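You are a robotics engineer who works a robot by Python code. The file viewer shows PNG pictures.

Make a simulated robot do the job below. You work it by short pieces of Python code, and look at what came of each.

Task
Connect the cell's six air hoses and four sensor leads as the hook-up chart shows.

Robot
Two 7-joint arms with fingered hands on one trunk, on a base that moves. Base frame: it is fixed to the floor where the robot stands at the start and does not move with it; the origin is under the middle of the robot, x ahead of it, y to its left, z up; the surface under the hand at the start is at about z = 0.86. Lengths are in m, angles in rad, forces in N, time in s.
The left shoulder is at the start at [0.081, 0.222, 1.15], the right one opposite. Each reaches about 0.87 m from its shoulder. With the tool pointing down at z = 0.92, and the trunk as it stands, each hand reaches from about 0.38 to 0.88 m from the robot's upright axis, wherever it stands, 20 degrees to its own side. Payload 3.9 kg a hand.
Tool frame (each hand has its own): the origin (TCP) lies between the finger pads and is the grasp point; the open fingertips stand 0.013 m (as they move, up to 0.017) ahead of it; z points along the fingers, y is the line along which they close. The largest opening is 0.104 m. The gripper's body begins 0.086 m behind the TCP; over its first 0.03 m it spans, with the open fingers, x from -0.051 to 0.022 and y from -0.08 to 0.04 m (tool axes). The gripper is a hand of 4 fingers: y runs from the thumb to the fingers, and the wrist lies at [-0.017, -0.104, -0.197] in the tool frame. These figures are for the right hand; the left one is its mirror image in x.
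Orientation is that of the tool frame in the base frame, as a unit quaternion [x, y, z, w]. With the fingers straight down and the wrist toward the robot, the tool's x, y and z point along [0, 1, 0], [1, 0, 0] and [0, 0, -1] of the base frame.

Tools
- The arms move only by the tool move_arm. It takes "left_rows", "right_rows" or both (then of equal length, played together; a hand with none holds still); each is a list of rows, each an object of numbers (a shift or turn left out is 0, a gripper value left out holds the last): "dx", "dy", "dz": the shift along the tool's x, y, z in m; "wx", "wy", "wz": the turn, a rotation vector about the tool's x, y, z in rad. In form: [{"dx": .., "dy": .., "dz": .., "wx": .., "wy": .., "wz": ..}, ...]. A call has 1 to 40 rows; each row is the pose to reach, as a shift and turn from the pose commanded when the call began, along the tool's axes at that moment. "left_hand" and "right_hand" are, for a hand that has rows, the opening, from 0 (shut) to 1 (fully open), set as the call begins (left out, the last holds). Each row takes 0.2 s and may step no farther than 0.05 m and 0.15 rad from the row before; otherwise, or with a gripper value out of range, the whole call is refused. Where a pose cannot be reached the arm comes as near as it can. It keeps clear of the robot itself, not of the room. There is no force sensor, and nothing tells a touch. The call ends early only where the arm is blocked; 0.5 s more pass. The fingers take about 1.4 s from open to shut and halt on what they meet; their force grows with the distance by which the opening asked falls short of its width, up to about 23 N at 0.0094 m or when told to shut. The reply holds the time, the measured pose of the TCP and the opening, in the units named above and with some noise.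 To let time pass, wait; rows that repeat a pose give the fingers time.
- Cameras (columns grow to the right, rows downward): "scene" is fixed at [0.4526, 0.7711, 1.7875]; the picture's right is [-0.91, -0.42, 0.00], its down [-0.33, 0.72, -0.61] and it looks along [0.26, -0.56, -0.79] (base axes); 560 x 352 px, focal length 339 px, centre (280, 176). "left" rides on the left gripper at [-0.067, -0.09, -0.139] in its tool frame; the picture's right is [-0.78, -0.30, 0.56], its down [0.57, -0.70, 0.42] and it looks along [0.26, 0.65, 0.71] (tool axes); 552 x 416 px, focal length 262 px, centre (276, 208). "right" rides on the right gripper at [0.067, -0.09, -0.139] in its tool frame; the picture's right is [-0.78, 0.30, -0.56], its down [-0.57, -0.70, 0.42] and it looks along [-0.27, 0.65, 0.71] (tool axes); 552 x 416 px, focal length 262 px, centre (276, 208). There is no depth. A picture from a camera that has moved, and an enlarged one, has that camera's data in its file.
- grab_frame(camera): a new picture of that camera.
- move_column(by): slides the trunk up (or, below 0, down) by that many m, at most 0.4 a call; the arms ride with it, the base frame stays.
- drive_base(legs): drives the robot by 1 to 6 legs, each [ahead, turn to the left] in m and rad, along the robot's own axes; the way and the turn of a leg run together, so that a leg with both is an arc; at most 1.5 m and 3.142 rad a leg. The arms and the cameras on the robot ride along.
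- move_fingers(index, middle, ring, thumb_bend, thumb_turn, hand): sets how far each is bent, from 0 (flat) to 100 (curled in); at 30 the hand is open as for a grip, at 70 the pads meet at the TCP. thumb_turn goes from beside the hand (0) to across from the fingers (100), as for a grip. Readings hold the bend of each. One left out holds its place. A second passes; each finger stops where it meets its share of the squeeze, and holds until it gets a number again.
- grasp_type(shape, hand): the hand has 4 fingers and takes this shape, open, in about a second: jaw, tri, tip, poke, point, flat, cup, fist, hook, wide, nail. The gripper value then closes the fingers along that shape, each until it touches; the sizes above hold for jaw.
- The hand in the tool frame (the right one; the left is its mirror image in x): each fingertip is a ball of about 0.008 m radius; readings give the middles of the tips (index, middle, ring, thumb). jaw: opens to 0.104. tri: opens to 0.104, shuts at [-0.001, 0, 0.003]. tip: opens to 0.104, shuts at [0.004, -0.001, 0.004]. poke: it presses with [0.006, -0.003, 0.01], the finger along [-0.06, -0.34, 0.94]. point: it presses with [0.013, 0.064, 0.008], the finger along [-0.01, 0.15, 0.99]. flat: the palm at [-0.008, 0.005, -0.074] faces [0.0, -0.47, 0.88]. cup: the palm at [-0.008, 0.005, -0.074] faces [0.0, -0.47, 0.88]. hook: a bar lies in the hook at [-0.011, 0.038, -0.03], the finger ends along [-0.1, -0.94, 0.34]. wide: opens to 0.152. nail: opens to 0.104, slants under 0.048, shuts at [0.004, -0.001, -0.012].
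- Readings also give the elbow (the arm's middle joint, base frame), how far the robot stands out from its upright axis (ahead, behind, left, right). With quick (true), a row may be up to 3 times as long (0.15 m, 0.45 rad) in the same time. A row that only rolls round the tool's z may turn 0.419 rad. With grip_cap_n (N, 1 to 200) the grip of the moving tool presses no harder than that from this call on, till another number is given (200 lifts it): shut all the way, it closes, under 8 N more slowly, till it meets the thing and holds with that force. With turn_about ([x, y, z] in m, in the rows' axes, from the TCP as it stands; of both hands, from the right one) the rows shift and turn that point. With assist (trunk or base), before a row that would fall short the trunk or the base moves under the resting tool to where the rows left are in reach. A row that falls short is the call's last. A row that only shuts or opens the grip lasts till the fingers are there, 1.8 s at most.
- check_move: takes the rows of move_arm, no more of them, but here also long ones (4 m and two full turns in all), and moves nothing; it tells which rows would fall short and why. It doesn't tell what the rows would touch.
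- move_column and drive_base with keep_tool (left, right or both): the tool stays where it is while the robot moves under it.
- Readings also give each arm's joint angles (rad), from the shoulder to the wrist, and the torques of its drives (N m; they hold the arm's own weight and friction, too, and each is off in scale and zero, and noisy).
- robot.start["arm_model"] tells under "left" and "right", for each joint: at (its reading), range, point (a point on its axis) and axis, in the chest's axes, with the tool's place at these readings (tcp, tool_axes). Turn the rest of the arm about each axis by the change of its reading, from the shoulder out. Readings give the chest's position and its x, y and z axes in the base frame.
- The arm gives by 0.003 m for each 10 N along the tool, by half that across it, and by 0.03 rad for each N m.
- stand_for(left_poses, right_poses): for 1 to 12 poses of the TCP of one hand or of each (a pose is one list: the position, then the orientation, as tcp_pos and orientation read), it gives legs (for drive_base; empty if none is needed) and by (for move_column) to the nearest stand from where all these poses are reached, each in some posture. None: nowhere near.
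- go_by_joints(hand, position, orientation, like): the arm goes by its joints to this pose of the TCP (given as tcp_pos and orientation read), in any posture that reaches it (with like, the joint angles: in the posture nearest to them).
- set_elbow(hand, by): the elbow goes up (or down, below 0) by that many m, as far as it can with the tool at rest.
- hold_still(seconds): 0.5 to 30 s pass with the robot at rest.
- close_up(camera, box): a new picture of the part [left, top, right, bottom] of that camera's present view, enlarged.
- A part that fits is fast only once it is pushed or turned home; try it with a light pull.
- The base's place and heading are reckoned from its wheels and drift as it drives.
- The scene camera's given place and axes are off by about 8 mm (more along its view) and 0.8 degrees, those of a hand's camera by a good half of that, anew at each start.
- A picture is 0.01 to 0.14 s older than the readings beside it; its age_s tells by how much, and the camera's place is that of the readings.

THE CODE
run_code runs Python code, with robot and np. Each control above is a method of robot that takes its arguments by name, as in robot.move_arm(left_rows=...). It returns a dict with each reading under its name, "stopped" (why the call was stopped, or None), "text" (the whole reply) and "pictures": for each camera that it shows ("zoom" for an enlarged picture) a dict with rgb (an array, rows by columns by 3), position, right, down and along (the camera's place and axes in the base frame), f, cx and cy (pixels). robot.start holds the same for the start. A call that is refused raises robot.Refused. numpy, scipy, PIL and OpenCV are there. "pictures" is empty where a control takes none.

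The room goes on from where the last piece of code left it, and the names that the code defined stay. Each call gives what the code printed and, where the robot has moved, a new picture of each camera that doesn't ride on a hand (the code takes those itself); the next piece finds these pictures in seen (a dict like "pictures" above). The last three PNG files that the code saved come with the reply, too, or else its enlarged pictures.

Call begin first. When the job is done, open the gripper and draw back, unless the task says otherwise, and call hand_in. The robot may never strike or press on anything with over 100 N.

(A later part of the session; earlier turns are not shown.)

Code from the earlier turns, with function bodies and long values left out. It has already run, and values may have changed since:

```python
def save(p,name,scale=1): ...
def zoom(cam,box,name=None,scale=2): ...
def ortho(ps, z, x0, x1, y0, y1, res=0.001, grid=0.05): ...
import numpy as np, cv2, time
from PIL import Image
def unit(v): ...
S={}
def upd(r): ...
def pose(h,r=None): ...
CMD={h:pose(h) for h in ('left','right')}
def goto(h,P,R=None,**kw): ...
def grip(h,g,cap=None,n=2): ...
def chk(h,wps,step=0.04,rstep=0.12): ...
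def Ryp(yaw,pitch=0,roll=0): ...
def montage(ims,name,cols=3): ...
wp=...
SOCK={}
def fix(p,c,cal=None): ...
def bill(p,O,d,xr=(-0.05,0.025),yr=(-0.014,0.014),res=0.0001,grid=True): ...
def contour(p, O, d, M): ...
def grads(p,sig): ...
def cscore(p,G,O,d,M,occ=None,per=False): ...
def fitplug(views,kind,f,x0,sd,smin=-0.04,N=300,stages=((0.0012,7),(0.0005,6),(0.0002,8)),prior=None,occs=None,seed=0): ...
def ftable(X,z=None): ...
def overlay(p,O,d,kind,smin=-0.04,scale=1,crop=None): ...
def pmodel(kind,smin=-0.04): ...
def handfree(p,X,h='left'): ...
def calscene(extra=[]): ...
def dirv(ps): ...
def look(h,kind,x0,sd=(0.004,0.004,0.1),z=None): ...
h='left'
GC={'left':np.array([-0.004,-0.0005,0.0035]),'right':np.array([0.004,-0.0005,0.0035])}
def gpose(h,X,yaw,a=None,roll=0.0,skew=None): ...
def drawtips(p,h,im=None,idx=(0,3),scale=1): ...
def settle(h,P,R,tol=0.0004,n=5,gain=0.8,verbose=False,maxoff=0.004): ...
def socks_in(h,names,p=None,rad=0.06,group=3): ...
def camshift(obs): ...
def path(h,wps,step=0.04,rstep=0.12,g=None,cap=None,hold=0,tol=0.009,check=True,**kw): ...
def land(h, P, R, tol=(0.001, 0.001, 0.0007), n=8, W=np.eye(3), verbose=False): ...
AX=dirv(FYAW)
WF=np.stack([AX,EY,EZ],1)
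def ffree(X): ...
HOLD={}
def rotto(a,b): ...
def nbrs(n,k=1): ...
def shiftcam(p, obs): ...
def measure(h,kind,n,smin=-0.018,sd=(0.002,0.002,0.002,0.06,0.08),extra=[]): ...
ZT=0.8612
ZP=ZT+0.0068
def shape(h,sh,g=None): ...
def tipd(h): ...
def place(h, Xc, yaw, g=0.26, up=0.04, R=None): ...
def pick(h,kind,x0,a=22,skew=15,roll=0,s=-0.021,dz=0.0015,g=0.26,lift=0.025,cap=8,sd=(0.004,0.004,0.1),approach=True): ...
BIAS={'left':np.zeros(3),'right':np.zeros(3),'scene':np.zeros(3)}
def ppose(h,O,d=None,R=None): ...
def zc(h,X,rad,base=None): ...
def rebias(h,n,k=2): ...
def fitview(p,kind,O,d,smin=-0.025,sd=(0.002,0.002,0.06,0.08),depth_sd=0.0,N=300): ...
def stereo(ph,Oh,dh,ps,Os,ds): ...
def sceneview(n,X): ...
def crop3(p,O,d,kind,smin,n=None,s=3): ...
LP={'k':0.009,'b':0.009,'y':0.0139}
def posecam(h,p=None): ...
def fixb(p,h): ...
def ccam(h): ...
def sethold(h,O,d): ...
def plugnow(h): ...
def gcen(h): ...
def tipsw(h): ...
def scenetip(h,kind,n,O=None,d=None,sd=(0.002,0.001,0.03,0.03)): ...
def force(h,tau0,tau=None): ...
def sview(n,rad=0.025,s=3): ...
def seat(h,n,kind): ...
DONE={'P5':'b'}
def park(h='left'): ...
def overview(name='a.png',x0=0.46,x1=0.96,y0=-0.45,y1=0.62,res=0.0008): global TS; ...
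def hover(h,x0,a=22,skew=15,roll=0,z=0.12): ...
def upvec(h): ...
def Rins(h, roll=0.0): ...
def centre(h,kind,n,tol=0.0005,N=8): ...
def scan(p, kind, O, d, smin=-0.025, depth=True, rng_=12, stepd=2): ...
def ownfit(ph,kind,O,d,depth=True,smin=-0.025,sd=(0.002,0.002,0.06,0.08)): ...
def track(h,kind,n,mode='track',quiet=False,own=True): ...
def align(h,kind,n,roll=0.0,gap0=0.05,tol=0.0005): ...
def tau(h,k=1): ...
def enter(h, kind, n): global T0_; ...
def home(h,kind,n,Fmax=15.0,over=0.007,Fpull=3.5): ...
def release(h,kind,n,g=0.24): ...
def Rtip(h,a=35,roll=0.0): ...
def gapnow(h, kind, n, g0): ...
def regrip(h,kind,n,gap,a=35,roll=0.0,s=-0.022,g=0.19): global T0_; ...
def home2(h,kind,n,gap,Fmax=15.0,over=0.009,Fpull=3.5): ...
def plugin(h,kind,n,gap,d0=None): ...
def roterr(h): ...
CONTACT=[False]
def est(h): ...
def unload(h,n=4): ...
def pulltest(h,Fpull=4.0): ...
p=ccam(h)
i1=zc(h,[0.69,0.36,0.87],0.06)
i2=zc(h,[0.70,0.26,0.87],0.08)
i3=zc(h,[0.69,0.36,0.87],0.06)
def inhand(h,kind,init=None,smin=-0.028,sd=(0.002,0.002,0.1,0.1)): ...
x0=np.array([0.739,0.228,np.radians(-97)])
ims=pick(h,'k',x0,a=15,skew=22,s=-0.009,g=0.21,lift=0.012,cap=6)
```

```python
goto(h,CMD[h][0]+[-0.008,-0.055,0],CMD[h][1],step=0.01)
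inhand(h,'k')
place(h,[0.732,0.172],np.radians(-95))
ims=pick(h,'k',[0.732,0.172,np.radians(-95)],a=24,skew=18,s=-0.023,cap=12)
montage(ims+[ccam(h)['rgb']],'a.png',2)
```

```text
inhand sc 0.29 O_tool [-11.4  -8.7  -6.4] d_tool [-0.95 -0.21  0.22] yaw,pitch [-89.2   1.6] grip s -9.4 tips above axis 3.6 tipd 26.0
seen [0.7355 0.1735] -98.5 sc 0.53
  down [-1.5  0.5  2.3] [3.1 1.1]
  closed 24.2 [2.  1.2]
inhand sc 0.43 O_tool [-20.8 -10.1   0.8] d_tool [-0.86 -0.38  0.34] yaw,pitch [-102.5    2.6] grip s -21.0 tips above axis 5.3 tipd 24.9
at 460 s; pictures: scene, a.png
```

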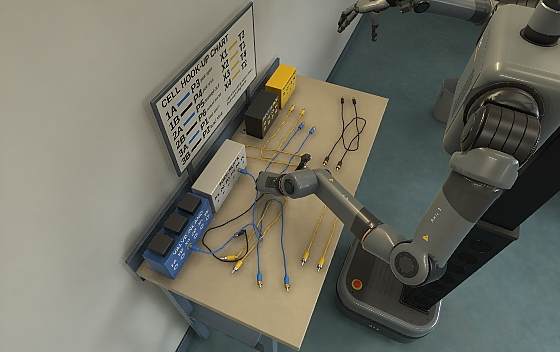

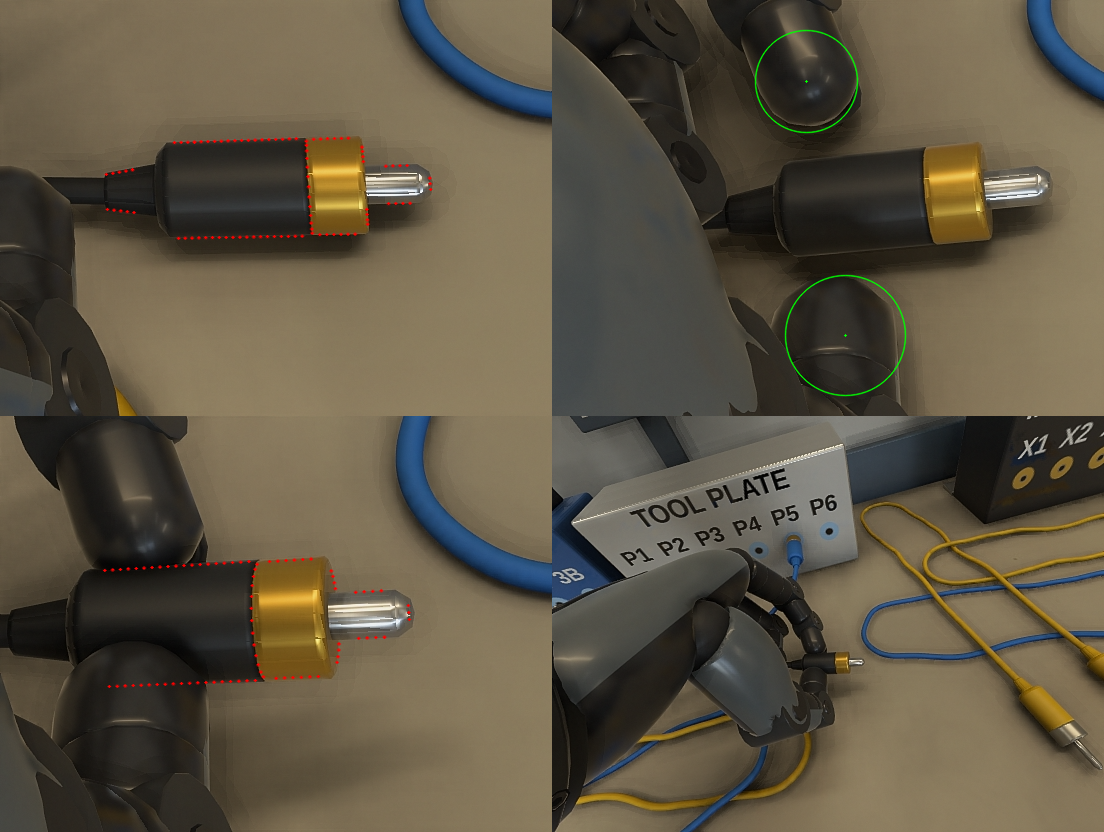

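```python
def tofront(h,kind,n,roll,via=[],z=0.05,gap=0.08):
    P1,R1=ppose(h,SOCK[n]-(LP[kind]+gap)*AX+[0,0,z],None,Rins(h,roll))
    path(h,via+[(P1,R1)],step=0.025)
def push1(h,kind,n,Fmax=7.0):
    # first stage: go on a little, holding the measured hand position on the socket axis
    CONTACT[0]=True; log=[]
    for k in range(8):
        e=(plugnow(h)[0]-SOCK[n])@WF; F=force(h,T0_); log.append((round(float(e[0])*1000,1),round(float(F[0]),1)))
        if F[0]>Fmax or e[0]>0.001: break
        goto(h,CMD[h][0]+0.0018*AX-0.4*(WF@np.r_[0,e[1:]]),CMD[h][1],check=False,tol=0.014)
    print('  push1',log,F.round(1)); unload(h,2); CONTACT[0]=False
def release(h,kind,n,g=0.24,back=0.045):
    grip(h,g,n=4); up=unit(-CMD[h][1][:,2]-AX*(-CMD[h][1][:,2]@AX))
    goto(h,CMD[h][0]-0.008*AX+0.025*up,CMD[h][1],step=0.008)
    goto(h,CMD[h][0]-back*AX+[0,0,0.005],CMD[h][1],step=0.02)
    rebias(h,n); im,e,dd,sc=seat(h,n,kind); print('SEAT',n,e.round(1),dd.round(1),'sc %.2f'%sc)
    global GAP; GAP=(e[0]/1000,sc)
    return [im,sview(n)]
def home2(h,kind,n,gap,Fmax=14.0):
    CONTACT[0]=True; d=AX; ims=[]; hi=0; g0=None
    for k in range(18):
        O,d2,sc,im=plugin(h,kind,n,gap,d); F=force(h,T0_)
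        if sc>0.33: d=d2; gap=(O-SOCK[n])@AX
        else: d=AX
        ang=np.degrees(np.linalg.norm(np.cross(d,AX)))
        print('   gap %.1f'%(gap*1000),'dir',np.degrees(d@WF)[1:].round(1),'sc %.2f'%sc,'F',F.round(1),'tipd',tipd(h))
        if sc<0.28 and k>0: break
        if F[0]>Fmax-1.5 and gap>-0.0006 and ang<4.5: hi+=1
        if hi>=2 or F[0]>22: break
        lat=d-AX*(d@AX); Fl=WF@np.r_[0,F[1:]]
        mv=(0.016*lat if ang>1.5 else 0*lat)-(0.00015*Fl if gap>-0.0006 else 0)
        fwd=0.0025 if F[0]<8 else (0.0015 if F[0]<Fmax else (0.001 if gap<-0.0006 and ang<3 else 0))
        goto(h,CMD[h][0]+mv+fwd*AX,CMD[h][1],check=False,tol=0.02)
    unload(h); return im,gap
def pulltest(h,n,Fpull=3.5):
    log=[]; CONTACT[0]=True
    for k in range(8):
        goto(h,CMD[h][0]-0.0012*AX,CMD[h][1],check=False,tol=0.014)
        F=force(h,T0_); log.append(round(float(F[0]),1))
        if F[0]<-Fpull: break
    im=zc(h,SOCK[n]-0.01*AX,0.025)['rgb']
    print('  pull',log); unload(h,2); CONTACT[0]=False; return im
n='P4'; kind='k'
tofront(h,kind,n,-25,via=[(CMD[h][0]+[0,0,0.04],None)])
inhand(h,kind)
ims=align(h,kind,n,roll=-25)
montage(ims+[ccam(h)['rgb']],'a.png',2)
```

```text
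inhand sc 0.47 O_tool [-21.8 -11.2  -0.8] d_tool [-0.87 -0.39  0.31] yaw,pitch [1.4 1.1] grip s -21.7 tips above axis 4.3 tipd 25.5
bias [ 0.79  0.15 -0.06] ['P2', 'P3', 'P4', 'P6'] [0.12 0.09 0.11 0.11]
   stereo dir [ 2.3 -1.9] size-depth diff -2.4
tip [-48.6  -0.3   1.4] dir [2.  0.4] sc 0.47 0.47 ns 4 res [ 0.3  0.3 -0.1] hold [-23.  -11.8  -2.2] tipd 25.5
tip [-19.3  -1.1  -0.8] dir [-0.  -2.4] sc 0.42 0.24 ns 4 res [ 1.1 -0.7  0.9] hold [-22.9 -11.6  -2. ] tipd 25.1
tip [-13.2  -0.5   0.8] dir [0.3 0.4] sc 0.41 0.37 ns 4 res [ 0.2 -0.4  0.3] hold [-22.9 -11.5  -2. ] tipd 25.1
tip [-2.4  1.1  0.5] dir [0.3 0.4] sc 0.00 0.39 ns 3 res [ 0.6  0.7 -0.2] hold [-22.9 -11.5  -2. ] tipd 25.1
tip [-5.  -0.2  0.3] dir [0.3 0.4] sc 0.00 0.39 ns 3 res [-1.2 -0.2 -0.4] hold [-22.9 -11.5  -2. ] tipd 25.1
at 470 s; pictures: scene, a.png
```

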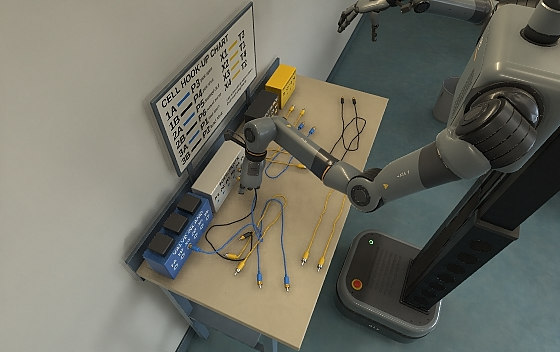

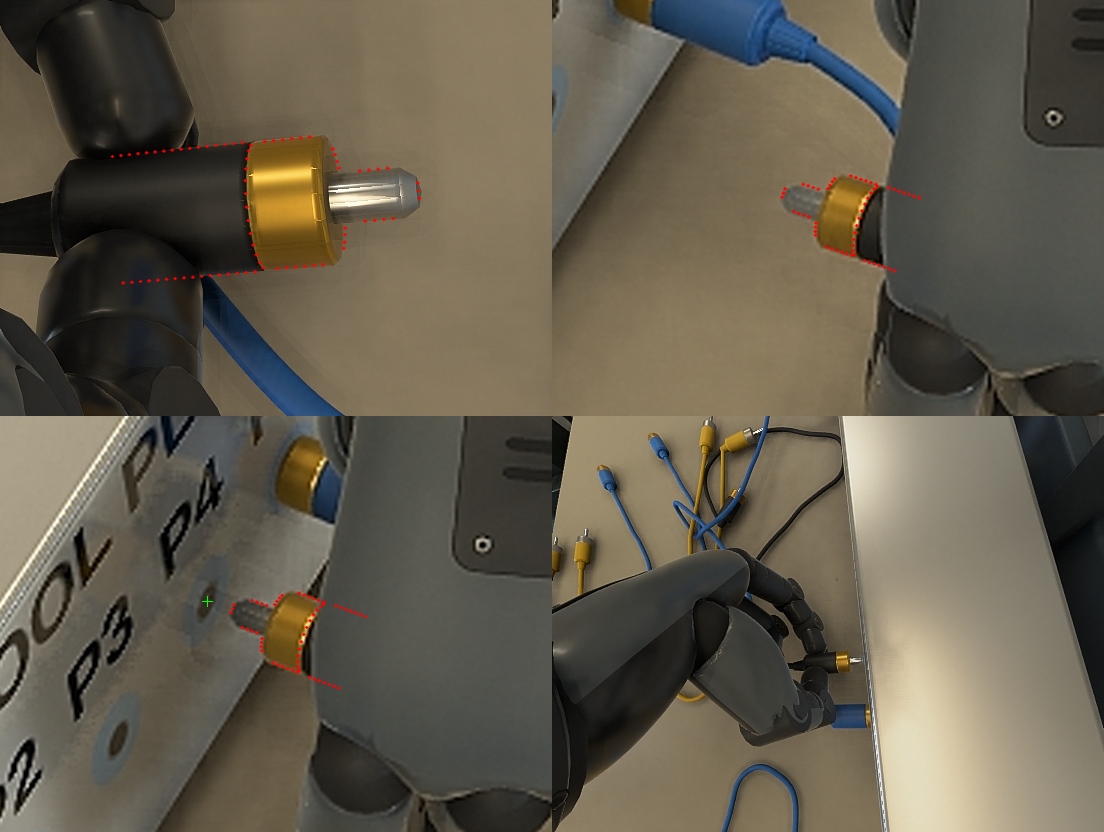

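```python
ok,im=enter(h,kind,n); ims=[im]
if ok:
    push1(h,kind,n); ims+=release(h,kind,n)
    if GAP[1]>0.35 and GAP[0]>-0.007:
        ims.append(regrip(h,kind,n,GAP[0],roll=-12))
        im,gap=home2(h,kind,n,GAP[0]); ims.append(im)
montage(ims,'a.png',3)
```

```text
in 1.7 side 0.3 sc 0.34 hand [ 1.1 -0.3 -0. ] F [ 2.6 -0.1 -1.2]
  in 3.4 side 0.5 sc 0.33 hand [ 3.4 -0.7 -0.7] F [ 3.8 -0.3 -0.7]
  push1 [(-6.0, 3.8), (-4.1, 6.1), (-3.4, 7.6)] [ 7.6 -0.6 -0.6]
bias [ 0.53  1.21 -0.45] ['P2', 'P3', 'P6'] [0.03 0.   0.02]
SEAT P4 [-4.9  0.5 -0.5] [-3.  1.] sc 0.63
bias [0.89 0.95 0.46] ['P2', 'P3', 'P6'] [0.07 0.01 0.07]
  tips off [-0.3  0.1 -1.6]
  gripped 24.7 [-1.5 -1.7  0.2]
   gap -5.6 dir [-3.4  3.6] sc 0.46 F [-1.5 -1.7  0.2] tipd 24.7
   gap -4.9 dir [-5.2  4.4] sc 0.46 F [ 1.6 -3.2  1.9] tipd 23.3
   gap -5.0 dir [-4.7  6.5] sc 0.45 F [ 6.7 -3.5  1.1] tipd 22.9
   gap -4.1 dir [-3.3 -1. ] sc 0.44 F [10.1 -4.9  2.2] tipd 22.9
   gap -0.7 dir [-2.4  1.2] sc 0.41 F [10.  -4.7  1.6] tipd 23.2
   gap 0.4 dir [-2.   0.5] sc 0.42 F [10.5 -5.1  2.3] tipd 23.2
   gap -0.3 dir [-1.4  1.6] sc 0.41 F [12.3 -4.5  1.8] tipd 23.2
   gap -0.0 dir [-1.9  4.2] sc 0.40 F [16.5 -3.4  2. ] tipd 23.2
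   gap -0.1 dir [-1.4  2.7] sc 0.41 F [13.4 -4.4  4.2] tipd 23.2
   gap 0.5 dir [-1.9  5.3] sc 0.41 F [15.7 -3.8  4.1] tipd 23.2
   gap 1.2 dir [-2.2  3.8] sc 0.43 F [12.7 -4.9  4.6] tipd 23.7
at 494 s; pictures: scene, a.png
```

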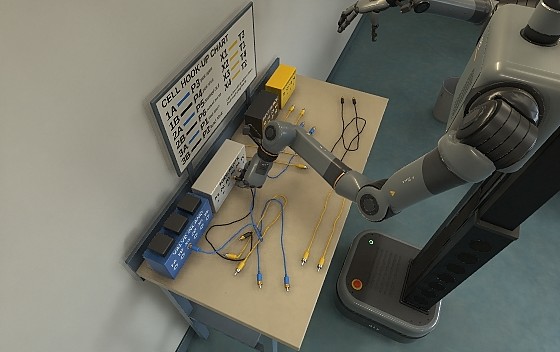

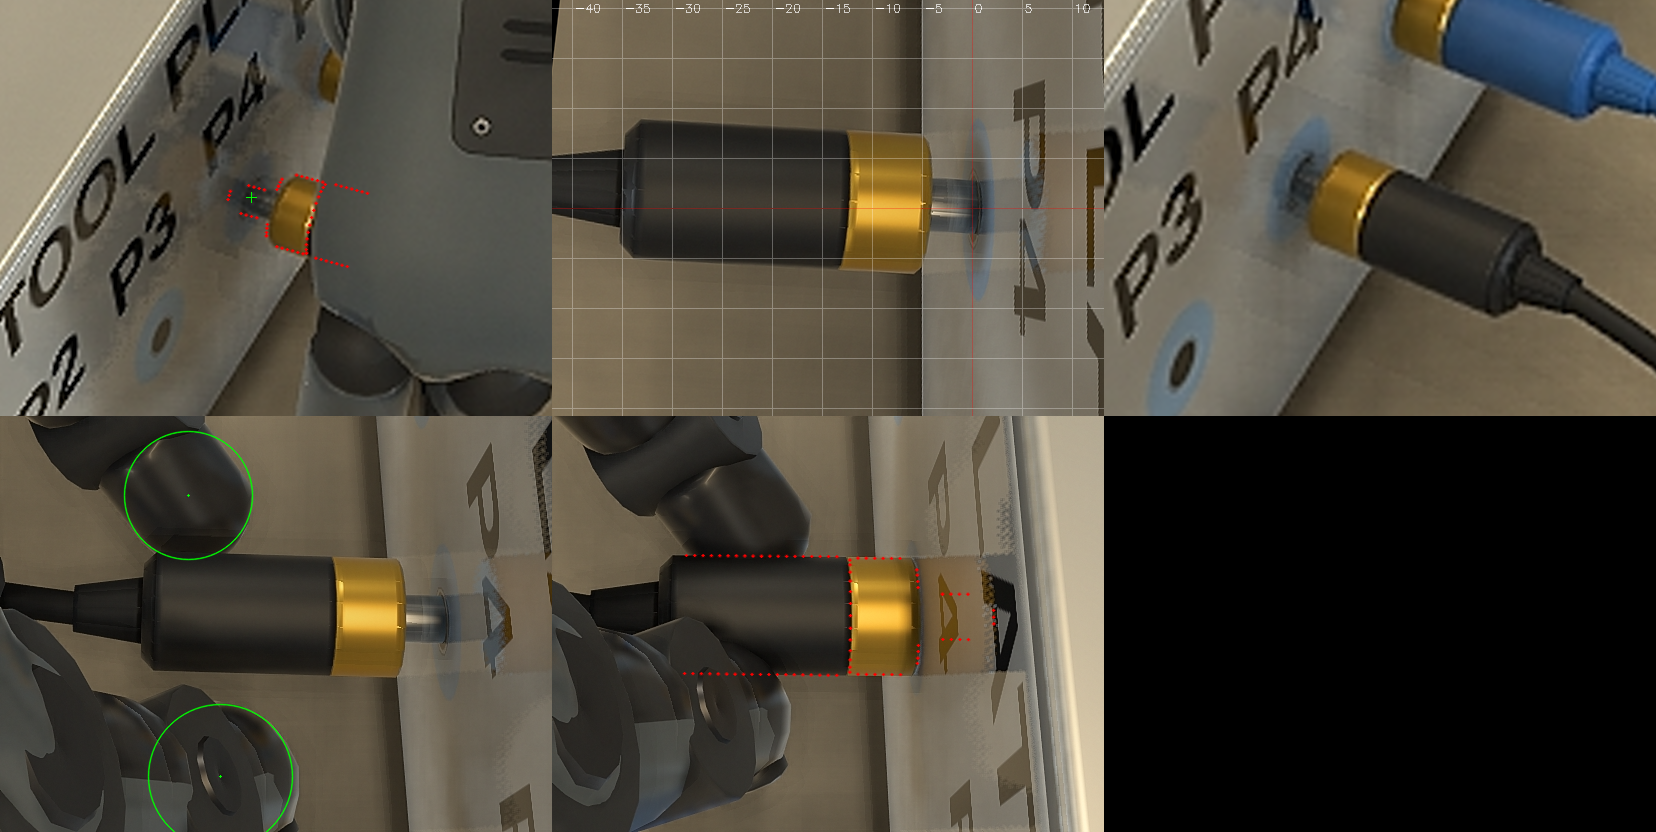

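```python
im=pulltest(h,n); ims=[im]+release(h,kind,n,g=0.19); montage(ims,'b.png',3)
DONE['P4']='k'
park(); shape(h,'nail',0.26); overview(y0=0.1,res=0.0005,x0=0.5,x1=0.92)
```

```text
pull [-2.7, -5.2]
bias [0.25 1.33 0.56] ['P2', 'P3', 'P6'] [0.07 0.02 0.08]
SEAT P4 [ 0.1 -0.   0.8] [-3.4  4.9] sc 0.54
at 507 s; pictures: scene, b.png, a.png
```

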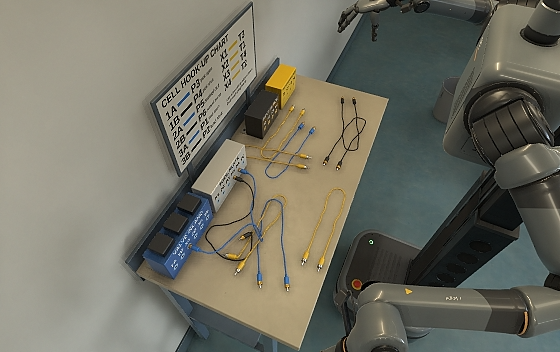

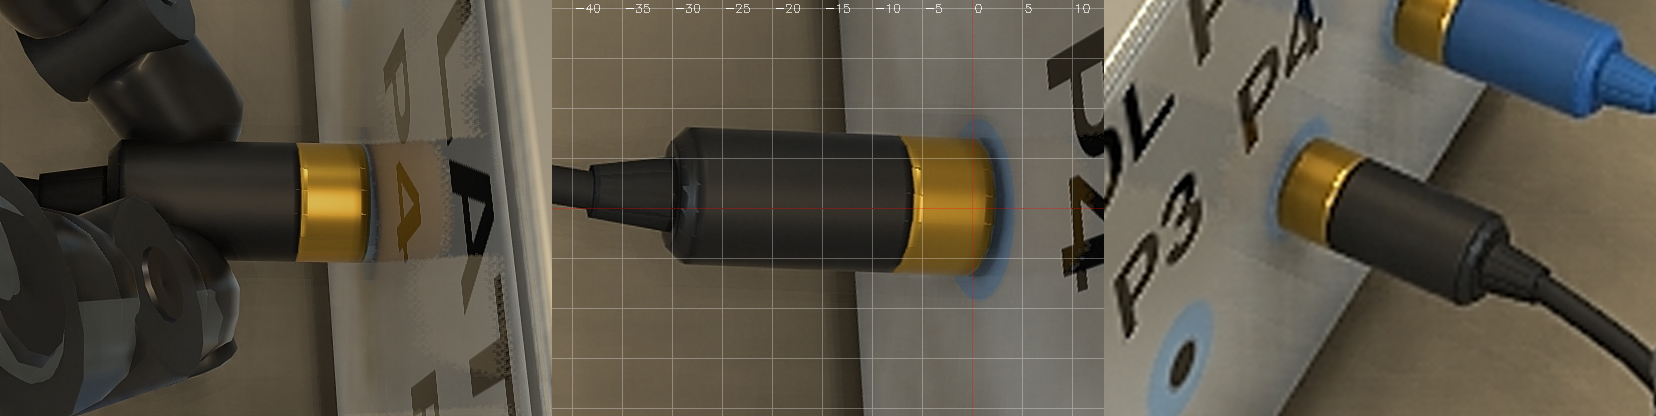

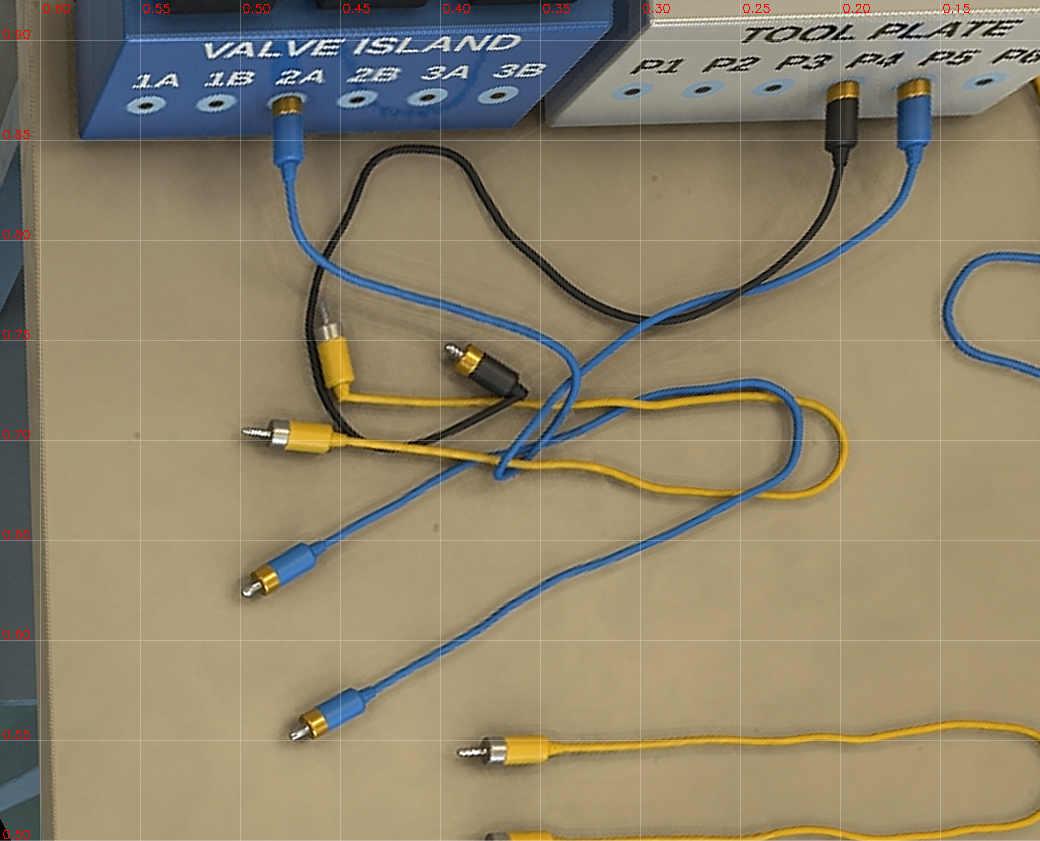

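```python
def cpose(h,X,yaw,skew=8): return gpose(h,X,yaw,a=0.0,skew=np.radians(skew))
Xc=np.array([0.695,0.198,ZP])
path(h,[(np.array([0.6,0.45,1.03]),Ryp(40)),cpose(h,Xc+[-0.035,0,0.05],0)],g=0.17)
p=zc(h,Xc,0.06); Image.fromarray(ortho([p],ZT+0.0025,0.65,0.75,0.15,0.27,0.0002,grid=0.01)).save('a.png')
```

```text
at 511 s; pictures: scene, a.png
```

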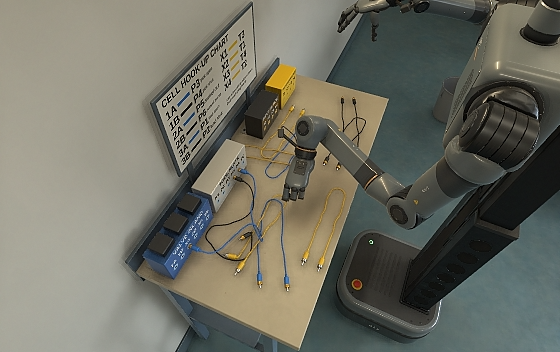

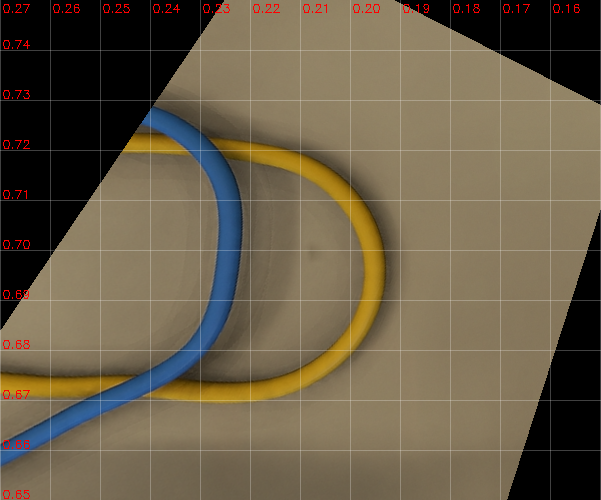

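```python
Xc=np.array([0.696,0.1935,ZP])
goto(h,*cpose(h,Xc+[0,0,0.02],0)); goto(h,*cpose(h,Xc+[0,0,0.0005],0),step=0.007)
print((tipsw(h)[[0,3]]-Xc)*1000)
i1=zc(h,Xc,0.04)['rgb']
grip(h,0.0,cap=5,n=4); print(tipd(h),(tipsw(h)[[0,3]]-Xc)*1000)
i2=zc(h,Xc,0.04)['rgb']
goto(h,*cpose(h,Xc+[0,-0.005,0.02],0),step=0.006); print(tipd(h))
montage([i1,i2,zc(h,gcen(h),0.04)['rgb']],'a.png',3)
```

```text
[[  3.874   19.4275   1.1077]
 [ -0.6959 -14.7486   1.4033]]
15.0 [[ 4.2117  9.066   0.3146]
 [ 0.0751 -5.2621  1.6275]]
15.0
at 516 s; pictures: scene, a.png
```

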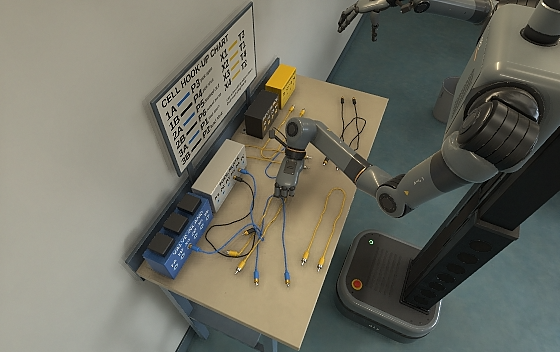

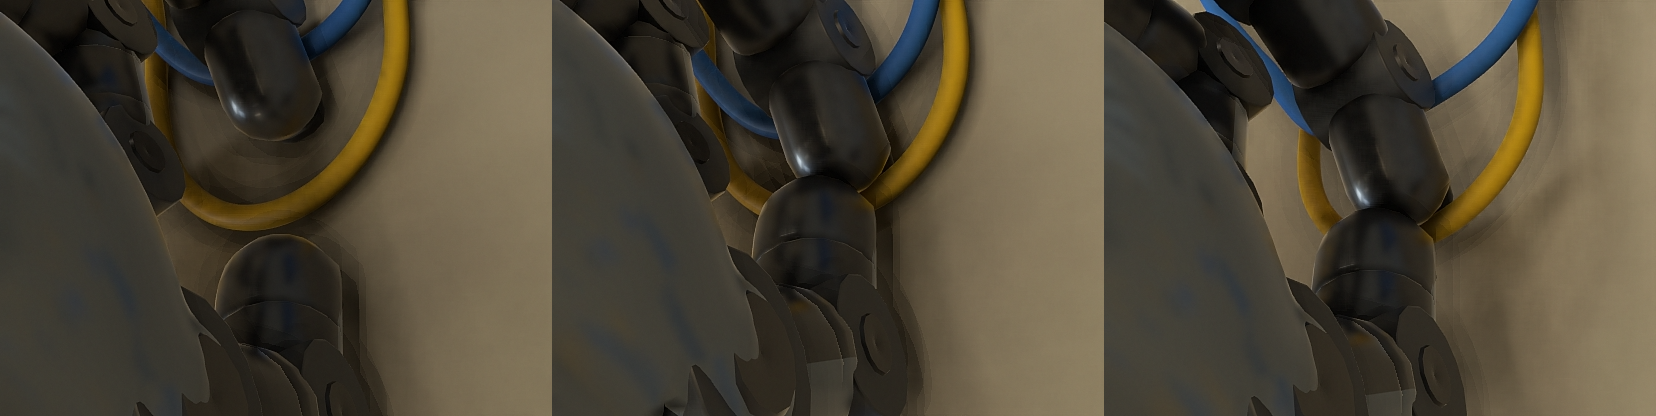

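```python
T0_=tau(h); ims=[]
def oview(x0=0.55,x1=0.88,y0=0.1,y1=0.56,res=0.0008):
    ts=[fix(zoom('scene',b),'scene') for b in ([200,130,340,218],[160,190,310,284])]
    return ortho(ts,ZP,x0,x1,y0,y1,res)
for X in [[0.69,0.15,0.89],[0.68,0.11,0.90],[0.67,0.07,0.91]]:
    goto(h,*cpose(h,X,np.radians(-10)),step=0.008); print(tipd(h),force(h,T0_).round(1)); ims.append(oview())
montage(ims,'a.png',3)
```

```text
15.0 [-0.1 -0.6  0.7]
15.0 [-0.8 -1.4  1.1]
15.0 [-1.4 -1.7  1.3]
at 521 s; pictures: scene, a.png
```

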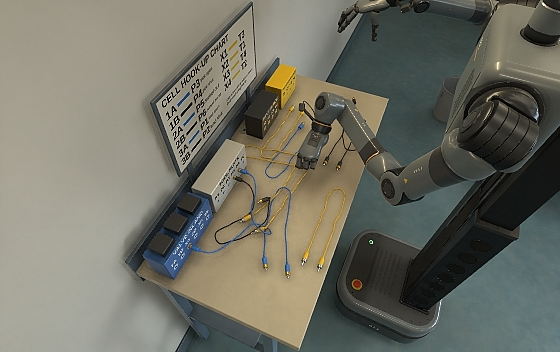

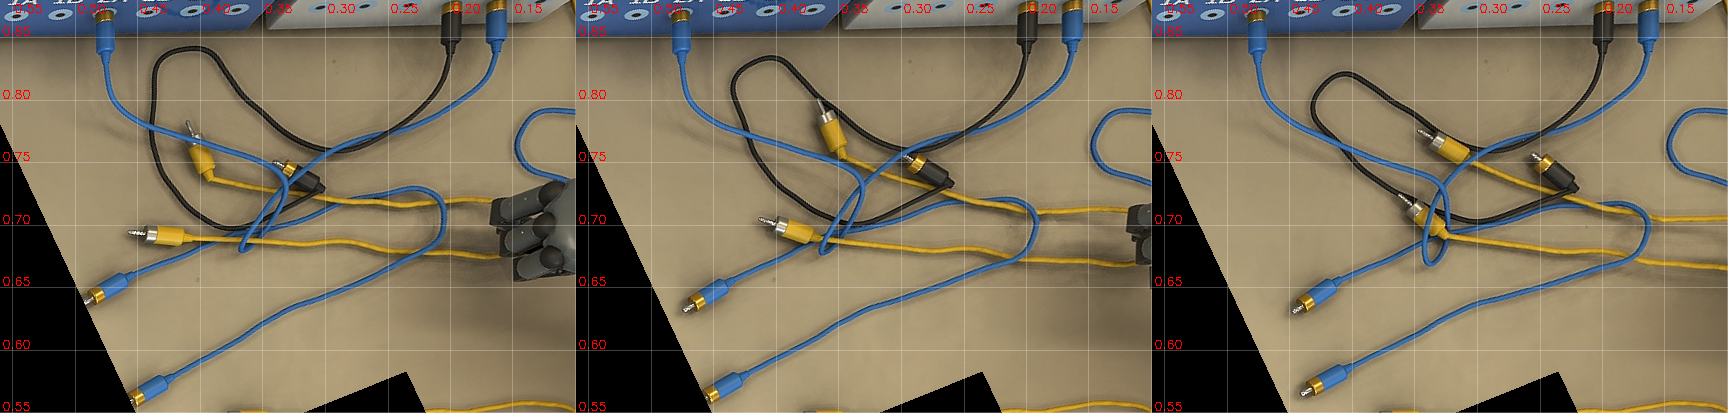

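```python
ims=[]
for X,ya in [([0.665,0.03,0.91],-15),([0.66,-0.02,0.91],-22),([0.655,-0.07,0.91],-30)]:
    goto(h,*cpose(h,X,np.radians(ya)),step=0.008); print(tipd(h),S['left_joint angles']); ims.append(oview(y0=0.02,y1=0.48))
montage(ims,'a.png',3)
```

```text
Traceback (most recent call last):
  File "code76", line 4, in <module>
    goto(h,*cpose(h,X,np.radians(ya)),step=0.008); print(tipd(h),S['left_joint angles']); ims.append(oview(y0=0.02,y1=0.48))
    ~~~~^^^^^^^^^^^^^^^^^^^^^^^^^^^^^^^^^^^^^^^^^
  File "code6", line 40, in goto
    def goto(h,P,R=None,**kw): return path(h,[(P,R)],**kw)
                                      ~~~~^^^^^^^^^^^^^^^^
  File "code33", line 13, in path
    if 'every row' not in c: raise Bad('unreach: '+c[:300])
                             ^^^^^^^^^^^^^^^^^^^^^^^^^^^^^^
Bad: unreach: left hand would fall short: row 2, 3, 4, 5 (row 2: the arm would meet the robot's body; short by 0.005 m and 0.017 rad; another posture of the arm reaches the last pose; with assist the robot looks for a place from which the rows are in reach)
left fingertips at the last pose, as now bent (base fram
at 522 s; pictures: scene
```

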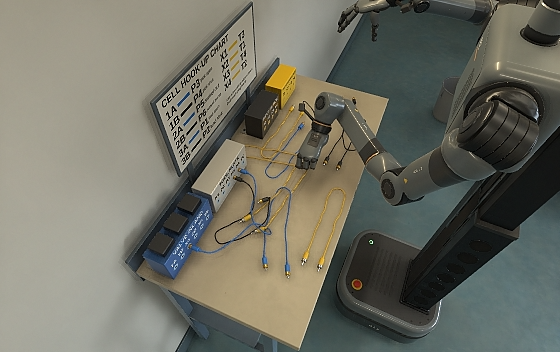

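```python
ims=[]
for X,ya in [([0.67,0.05,0.91],-45),([0.665,0.0,0.91],-65),([0.66,-0.06,0.91],-80)]:
    goto(h,*cpose(h,X,np.radians(ya)),step=0.008); print(tipd(h),S['left_joint angles']); ims.append(oview(y0=0.02,y1=0.48))
montage(ims,'a.png',3)
```

```text
15.0 [0.262, 0.161, -0.965, 1.569, -0.312, -1.799, 1.878]
15.0 [0.295, 0.195, -1.072, 1.607, -0.297, -1.658, 1.696]
15.0 [0.374, 0.15, -1.168, 1.55, -0.255, -1.543, 1.581]
at 528 s; pictures: scene, a.png
```

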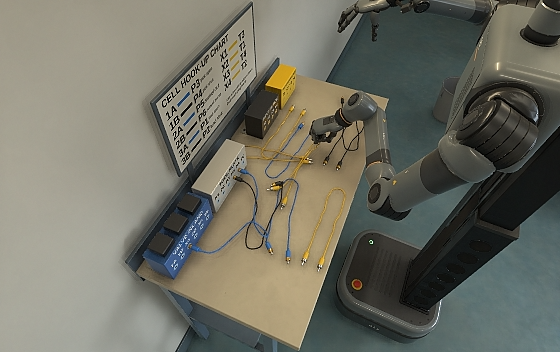

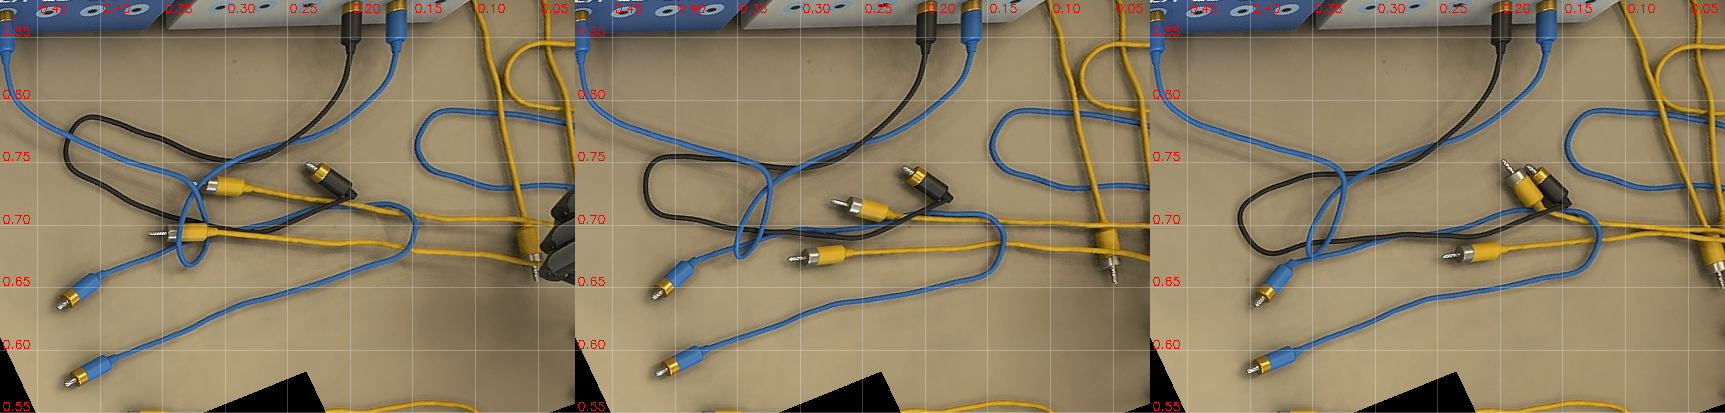

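```python
ims=[]
for X,ya in [([0.665,-0.10,0.95],-90),([0.665,-0.12,1.02],-90),([0.665,-0.12,1.09],-90)]:
    goto(h,*cpose(h,X,np.radians(ya)),step=0.008); print(tipd(h),S['left_joint angles']); ims.append(oview(y0=0.02,y1=0.48))
montage(ims,'a.png',3)
```

```text
15.0 [0.456, 0.124, -1.173, 1.6, -0.18, -1.543, 1.436]
15.0 [0.532, 0.049, -1.117, 1.674, -0.143, -1.709, 1.375]
15.0 [0.611, 0.005, -1.042, 1.77, -0.103, -1.871, 1.307]
at 537 s; pictures: scene, a.png
```

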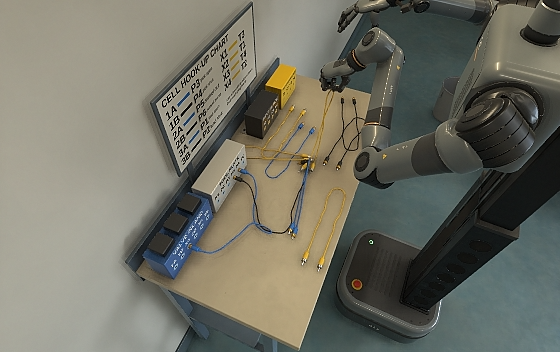

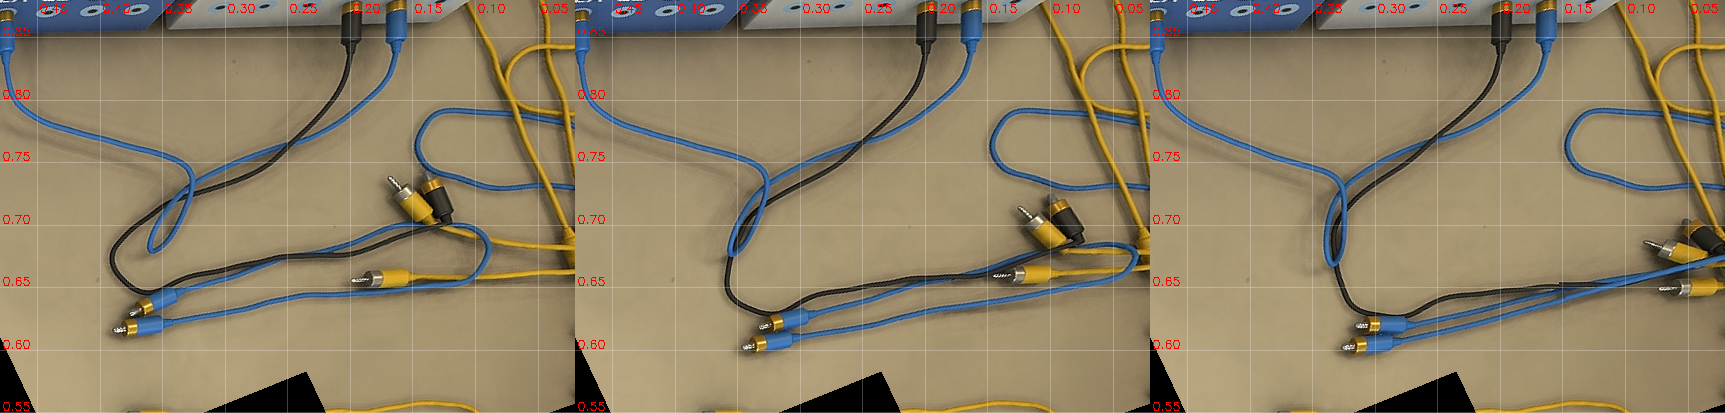

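```python
Xk=np.array([0.67,0.05,0.885])
montage([zc('scene',Xk,0.05)['rgb'],zc('right',Xk,0.08)['rgb'],ccam(h)['rgb'],ccam('right')['rgb']],'a.png',2)
save(zc('scene',Xk,0.05),'b.png',2)
```

```text
at 540 s; pictures: a.png, b.png
```

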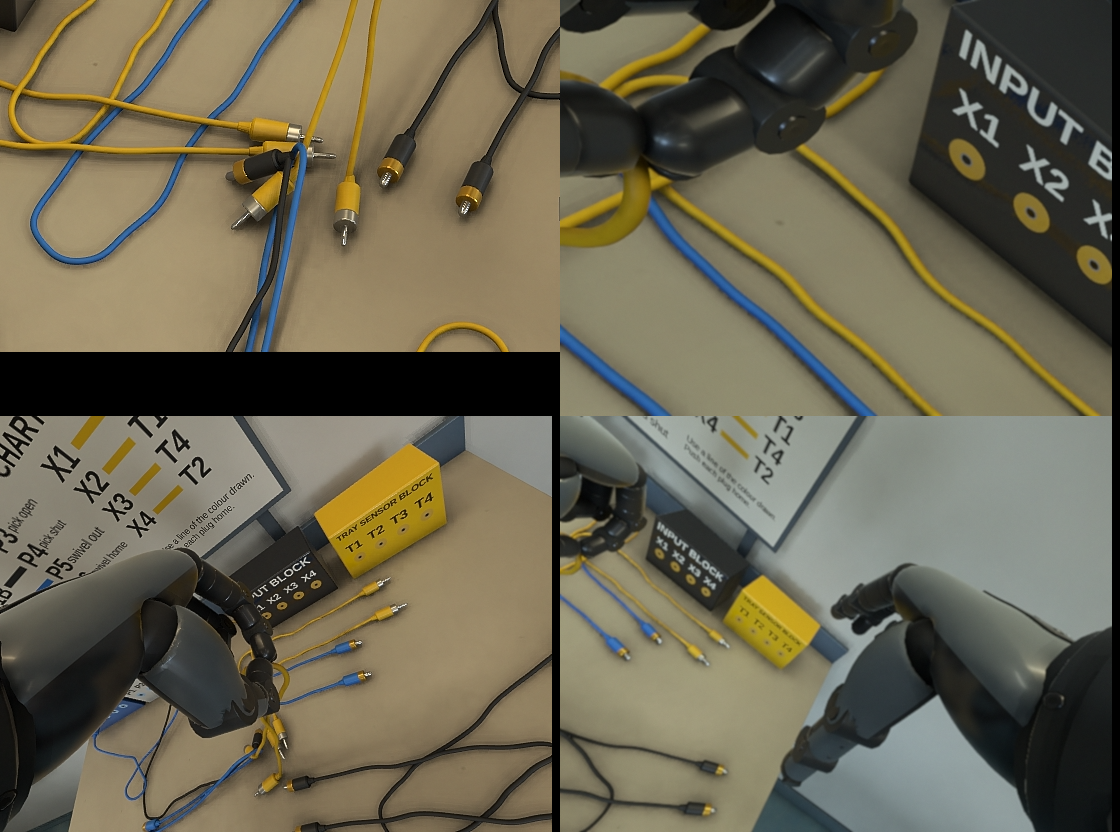

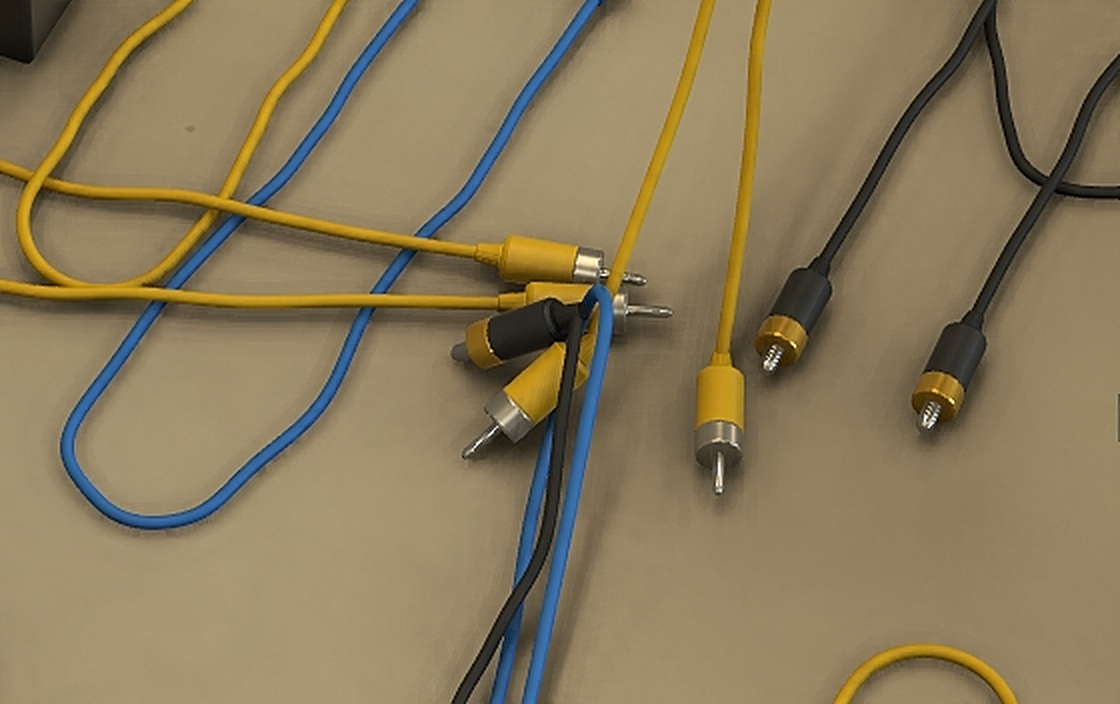

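```python
def at(h,X,R): return np.asarray(X,float)-R@GC[h],R
R=Ryp(8,20)
path(h,[at(h,[0.665,0.0,1.16],Ryp(8,12)),at(h,[0.66,0.14,1.24],R)],step=0.012)
Xk=np.array([0.66,0.15,0.95])
i1=zc('scene',Xk,0.14)['rgb']
goto(h,*at(h,[0.66,0.18,1.29],R),step=0.012)
i2=zc('scene',Xk,0.14)['rgb']; i3=zc('right',Xk,0.14)['rgb']
montage([i1,i2,i3],'a.png',3); print(tipd(h))
```

```text
Traceback (most recent call last):
  File "code80", line 7, in <module>
    goto(h,*at(h,[0.66,0.18,1.29],R),step=0.012)
    ~~~~^^^^^^^^^^^^^^^^^^^^^^^^^^^^^^^^^^^^^^^^
  File "code6", line 40, in goto
    def goto(h,P,R=None,**kw): return path(h,[(P,R)],**kw)
                                      ~~~~^^^^^^^^^^^^^^^^
  File "code33", line 13, in path
    if 'every row' not in c: raise Bad('unreach: '+c[:300])
                             ^^^^^^^^^^^^^^^^^^^^^^^^^^^^^^
Bad: unreach: left hand would fall short: row 5, 6 (row 5: the arm would meet the robot's body; short by 0.006 m and 0.0 rad; another posture of the arm reaches the last pose; with assist the robot looks for a place from which the rows are in reach)
left fingertips at the last pose, as now bent (base frame): [[0.
at 545 s; pictures: scene, 1371_zoom.png
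```

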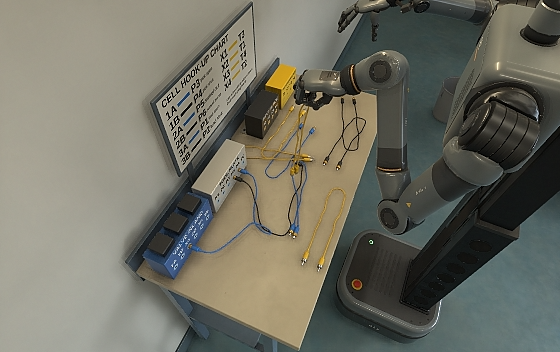

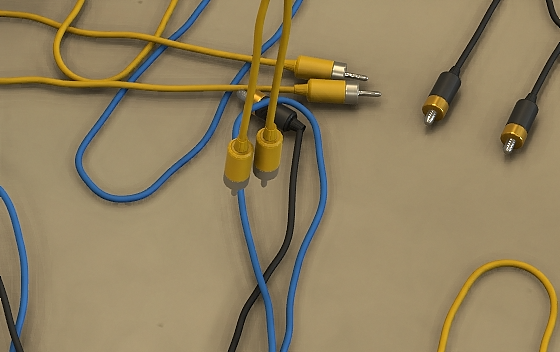

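```python
R=Ryp(15,20)
path(h,[at(h,[0.68,0.3,1.24],R),at(h,[0.76,0.54,1.24],R)],step=0.02)
upd(robot.hold_still(seconds=2)); print(S['left_joint angles'])
i1=zc('scene',[0.75,0.54,0.95],0.14)['rgb']
wp=[at(h,[0.75,0.535,1.19],R),at(h,[0.70,0.51,1.14],Ryp(15,15)),at(h,[0.60,0.465,1.02],Ryp(20,5)),at(h,[0.52,0.435,0.90],Ryp(25,0)),at(h,[0.515,0.433,0.874],Ryp(25,0))]
print(chk(h,wp))
path(h,wp,step=0.015)
grip(h,0.25,cap=200,n=4); goto(h,CMD[h][0]+[0,0,0.05],None,step=0.015)
park(); overview(); 
```

```text
Traceback (most recent call last):
  File "code81", line 3, in <module>
    path(h,[at(h,[0.68,0.3,1.24],R),at(h,[0.76,0.54,1.24],R)],step=0.02)
    ~~~~^^^^^^^^^^^^^^^^^^^^^^^^^^^^^^^^^^^^^^^^^^^^^^^^^^^^^^^^^^^^^^^^
  File "code33", line 13, in path
    if 'every row' not in c: raise Bad('unreach: '+c[:300])
                             ^^^^^^^^^^^^^^^^^^^^^^^^^^^^^^
Bad: unreach: left hand would fall short: row 5, 6, 7, 8, 9, 10, 11 (row 5: the arm would meet the robot's body; short by 0.014 m and 0.017 rad; another posture of the arm reaches the last pose; with assist the robot looks for a place from which the rows are in reach)
left fingertips at the last pose, as now bent
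at 548 s; pictures: scene
```

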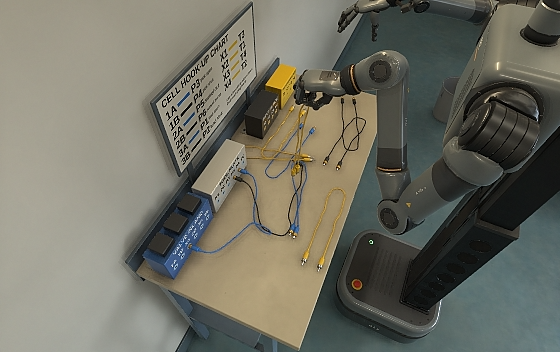

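```python
print(S['left_joint angles'],S['left_elbow'])
r=upd(robot.set_elbow(hand=h,by=0.08)); print(r['stopped'],S['left_joint angles'],S['left_elbow'],pose(h)[0]-CMD[h][0])
print(chk(h,[at(h,[0.68,0.3,1.24],R),at(h,[0.76,0.54,1.24],R)]))
```

```text
[0.199, 0.154, -0.531, 2.512, -0.426, -1.805, 0.525] [0.3532, 0.2477, 1.0814]
None [0.199, 0.157, -0.532, 2.512, -0.428, -1.805, 0.529] [0.3532, 0.2477, 1.0814] [-0.001   0.0019 -0.0006]
every row is in reach
left fingertips at the last pose, as now bent (base frame): [[0.766, 0.539, 1.239], [0.74, 0.551, 1.278], [0.731, 0.568, 1.285], [0.752, 0.541, 1.237]]
at 550 s; pictures: scene
```

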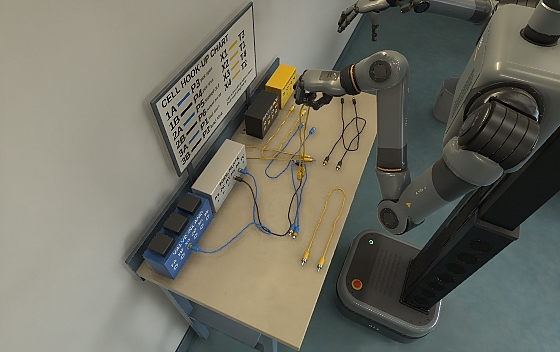

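```python
R=Ryp(15,20)
path(h,[at(h,[0.75,0.18,1.235],R),at(h,[0.76,0.54,1.235],R)],step=0.02)
upd(robot.hold_still(seconds=2)); print(S['left_joint angles'])
i1=zc('scene',[0.75,0.54,0.95],0.14)['rgb']
wp=[at(h,[0.75,0.535,1.19],R),at(h,[0.70,0.51,1.14],Ryp(15,15)),at(h,[0.60,0.465,1.02],Ryp(20,5)),at(h,[0.52,0.435,0.90],Ryp(25,0)),at(h,[0.515,0.433,0.874],Ryp(25,0))]
path(h,wp,step=0.015)
grip(h,0.25,cap=200,n=4); goto(h,CMD[h][0]+[0,0,0.05],None,step=0.015)
park(); overview(); 
```

```text
[0.279, 0.56, 0.531, 1.899, 0.468, -1.388, 0.005]
at 572 s; pictures: scene, a.png
```

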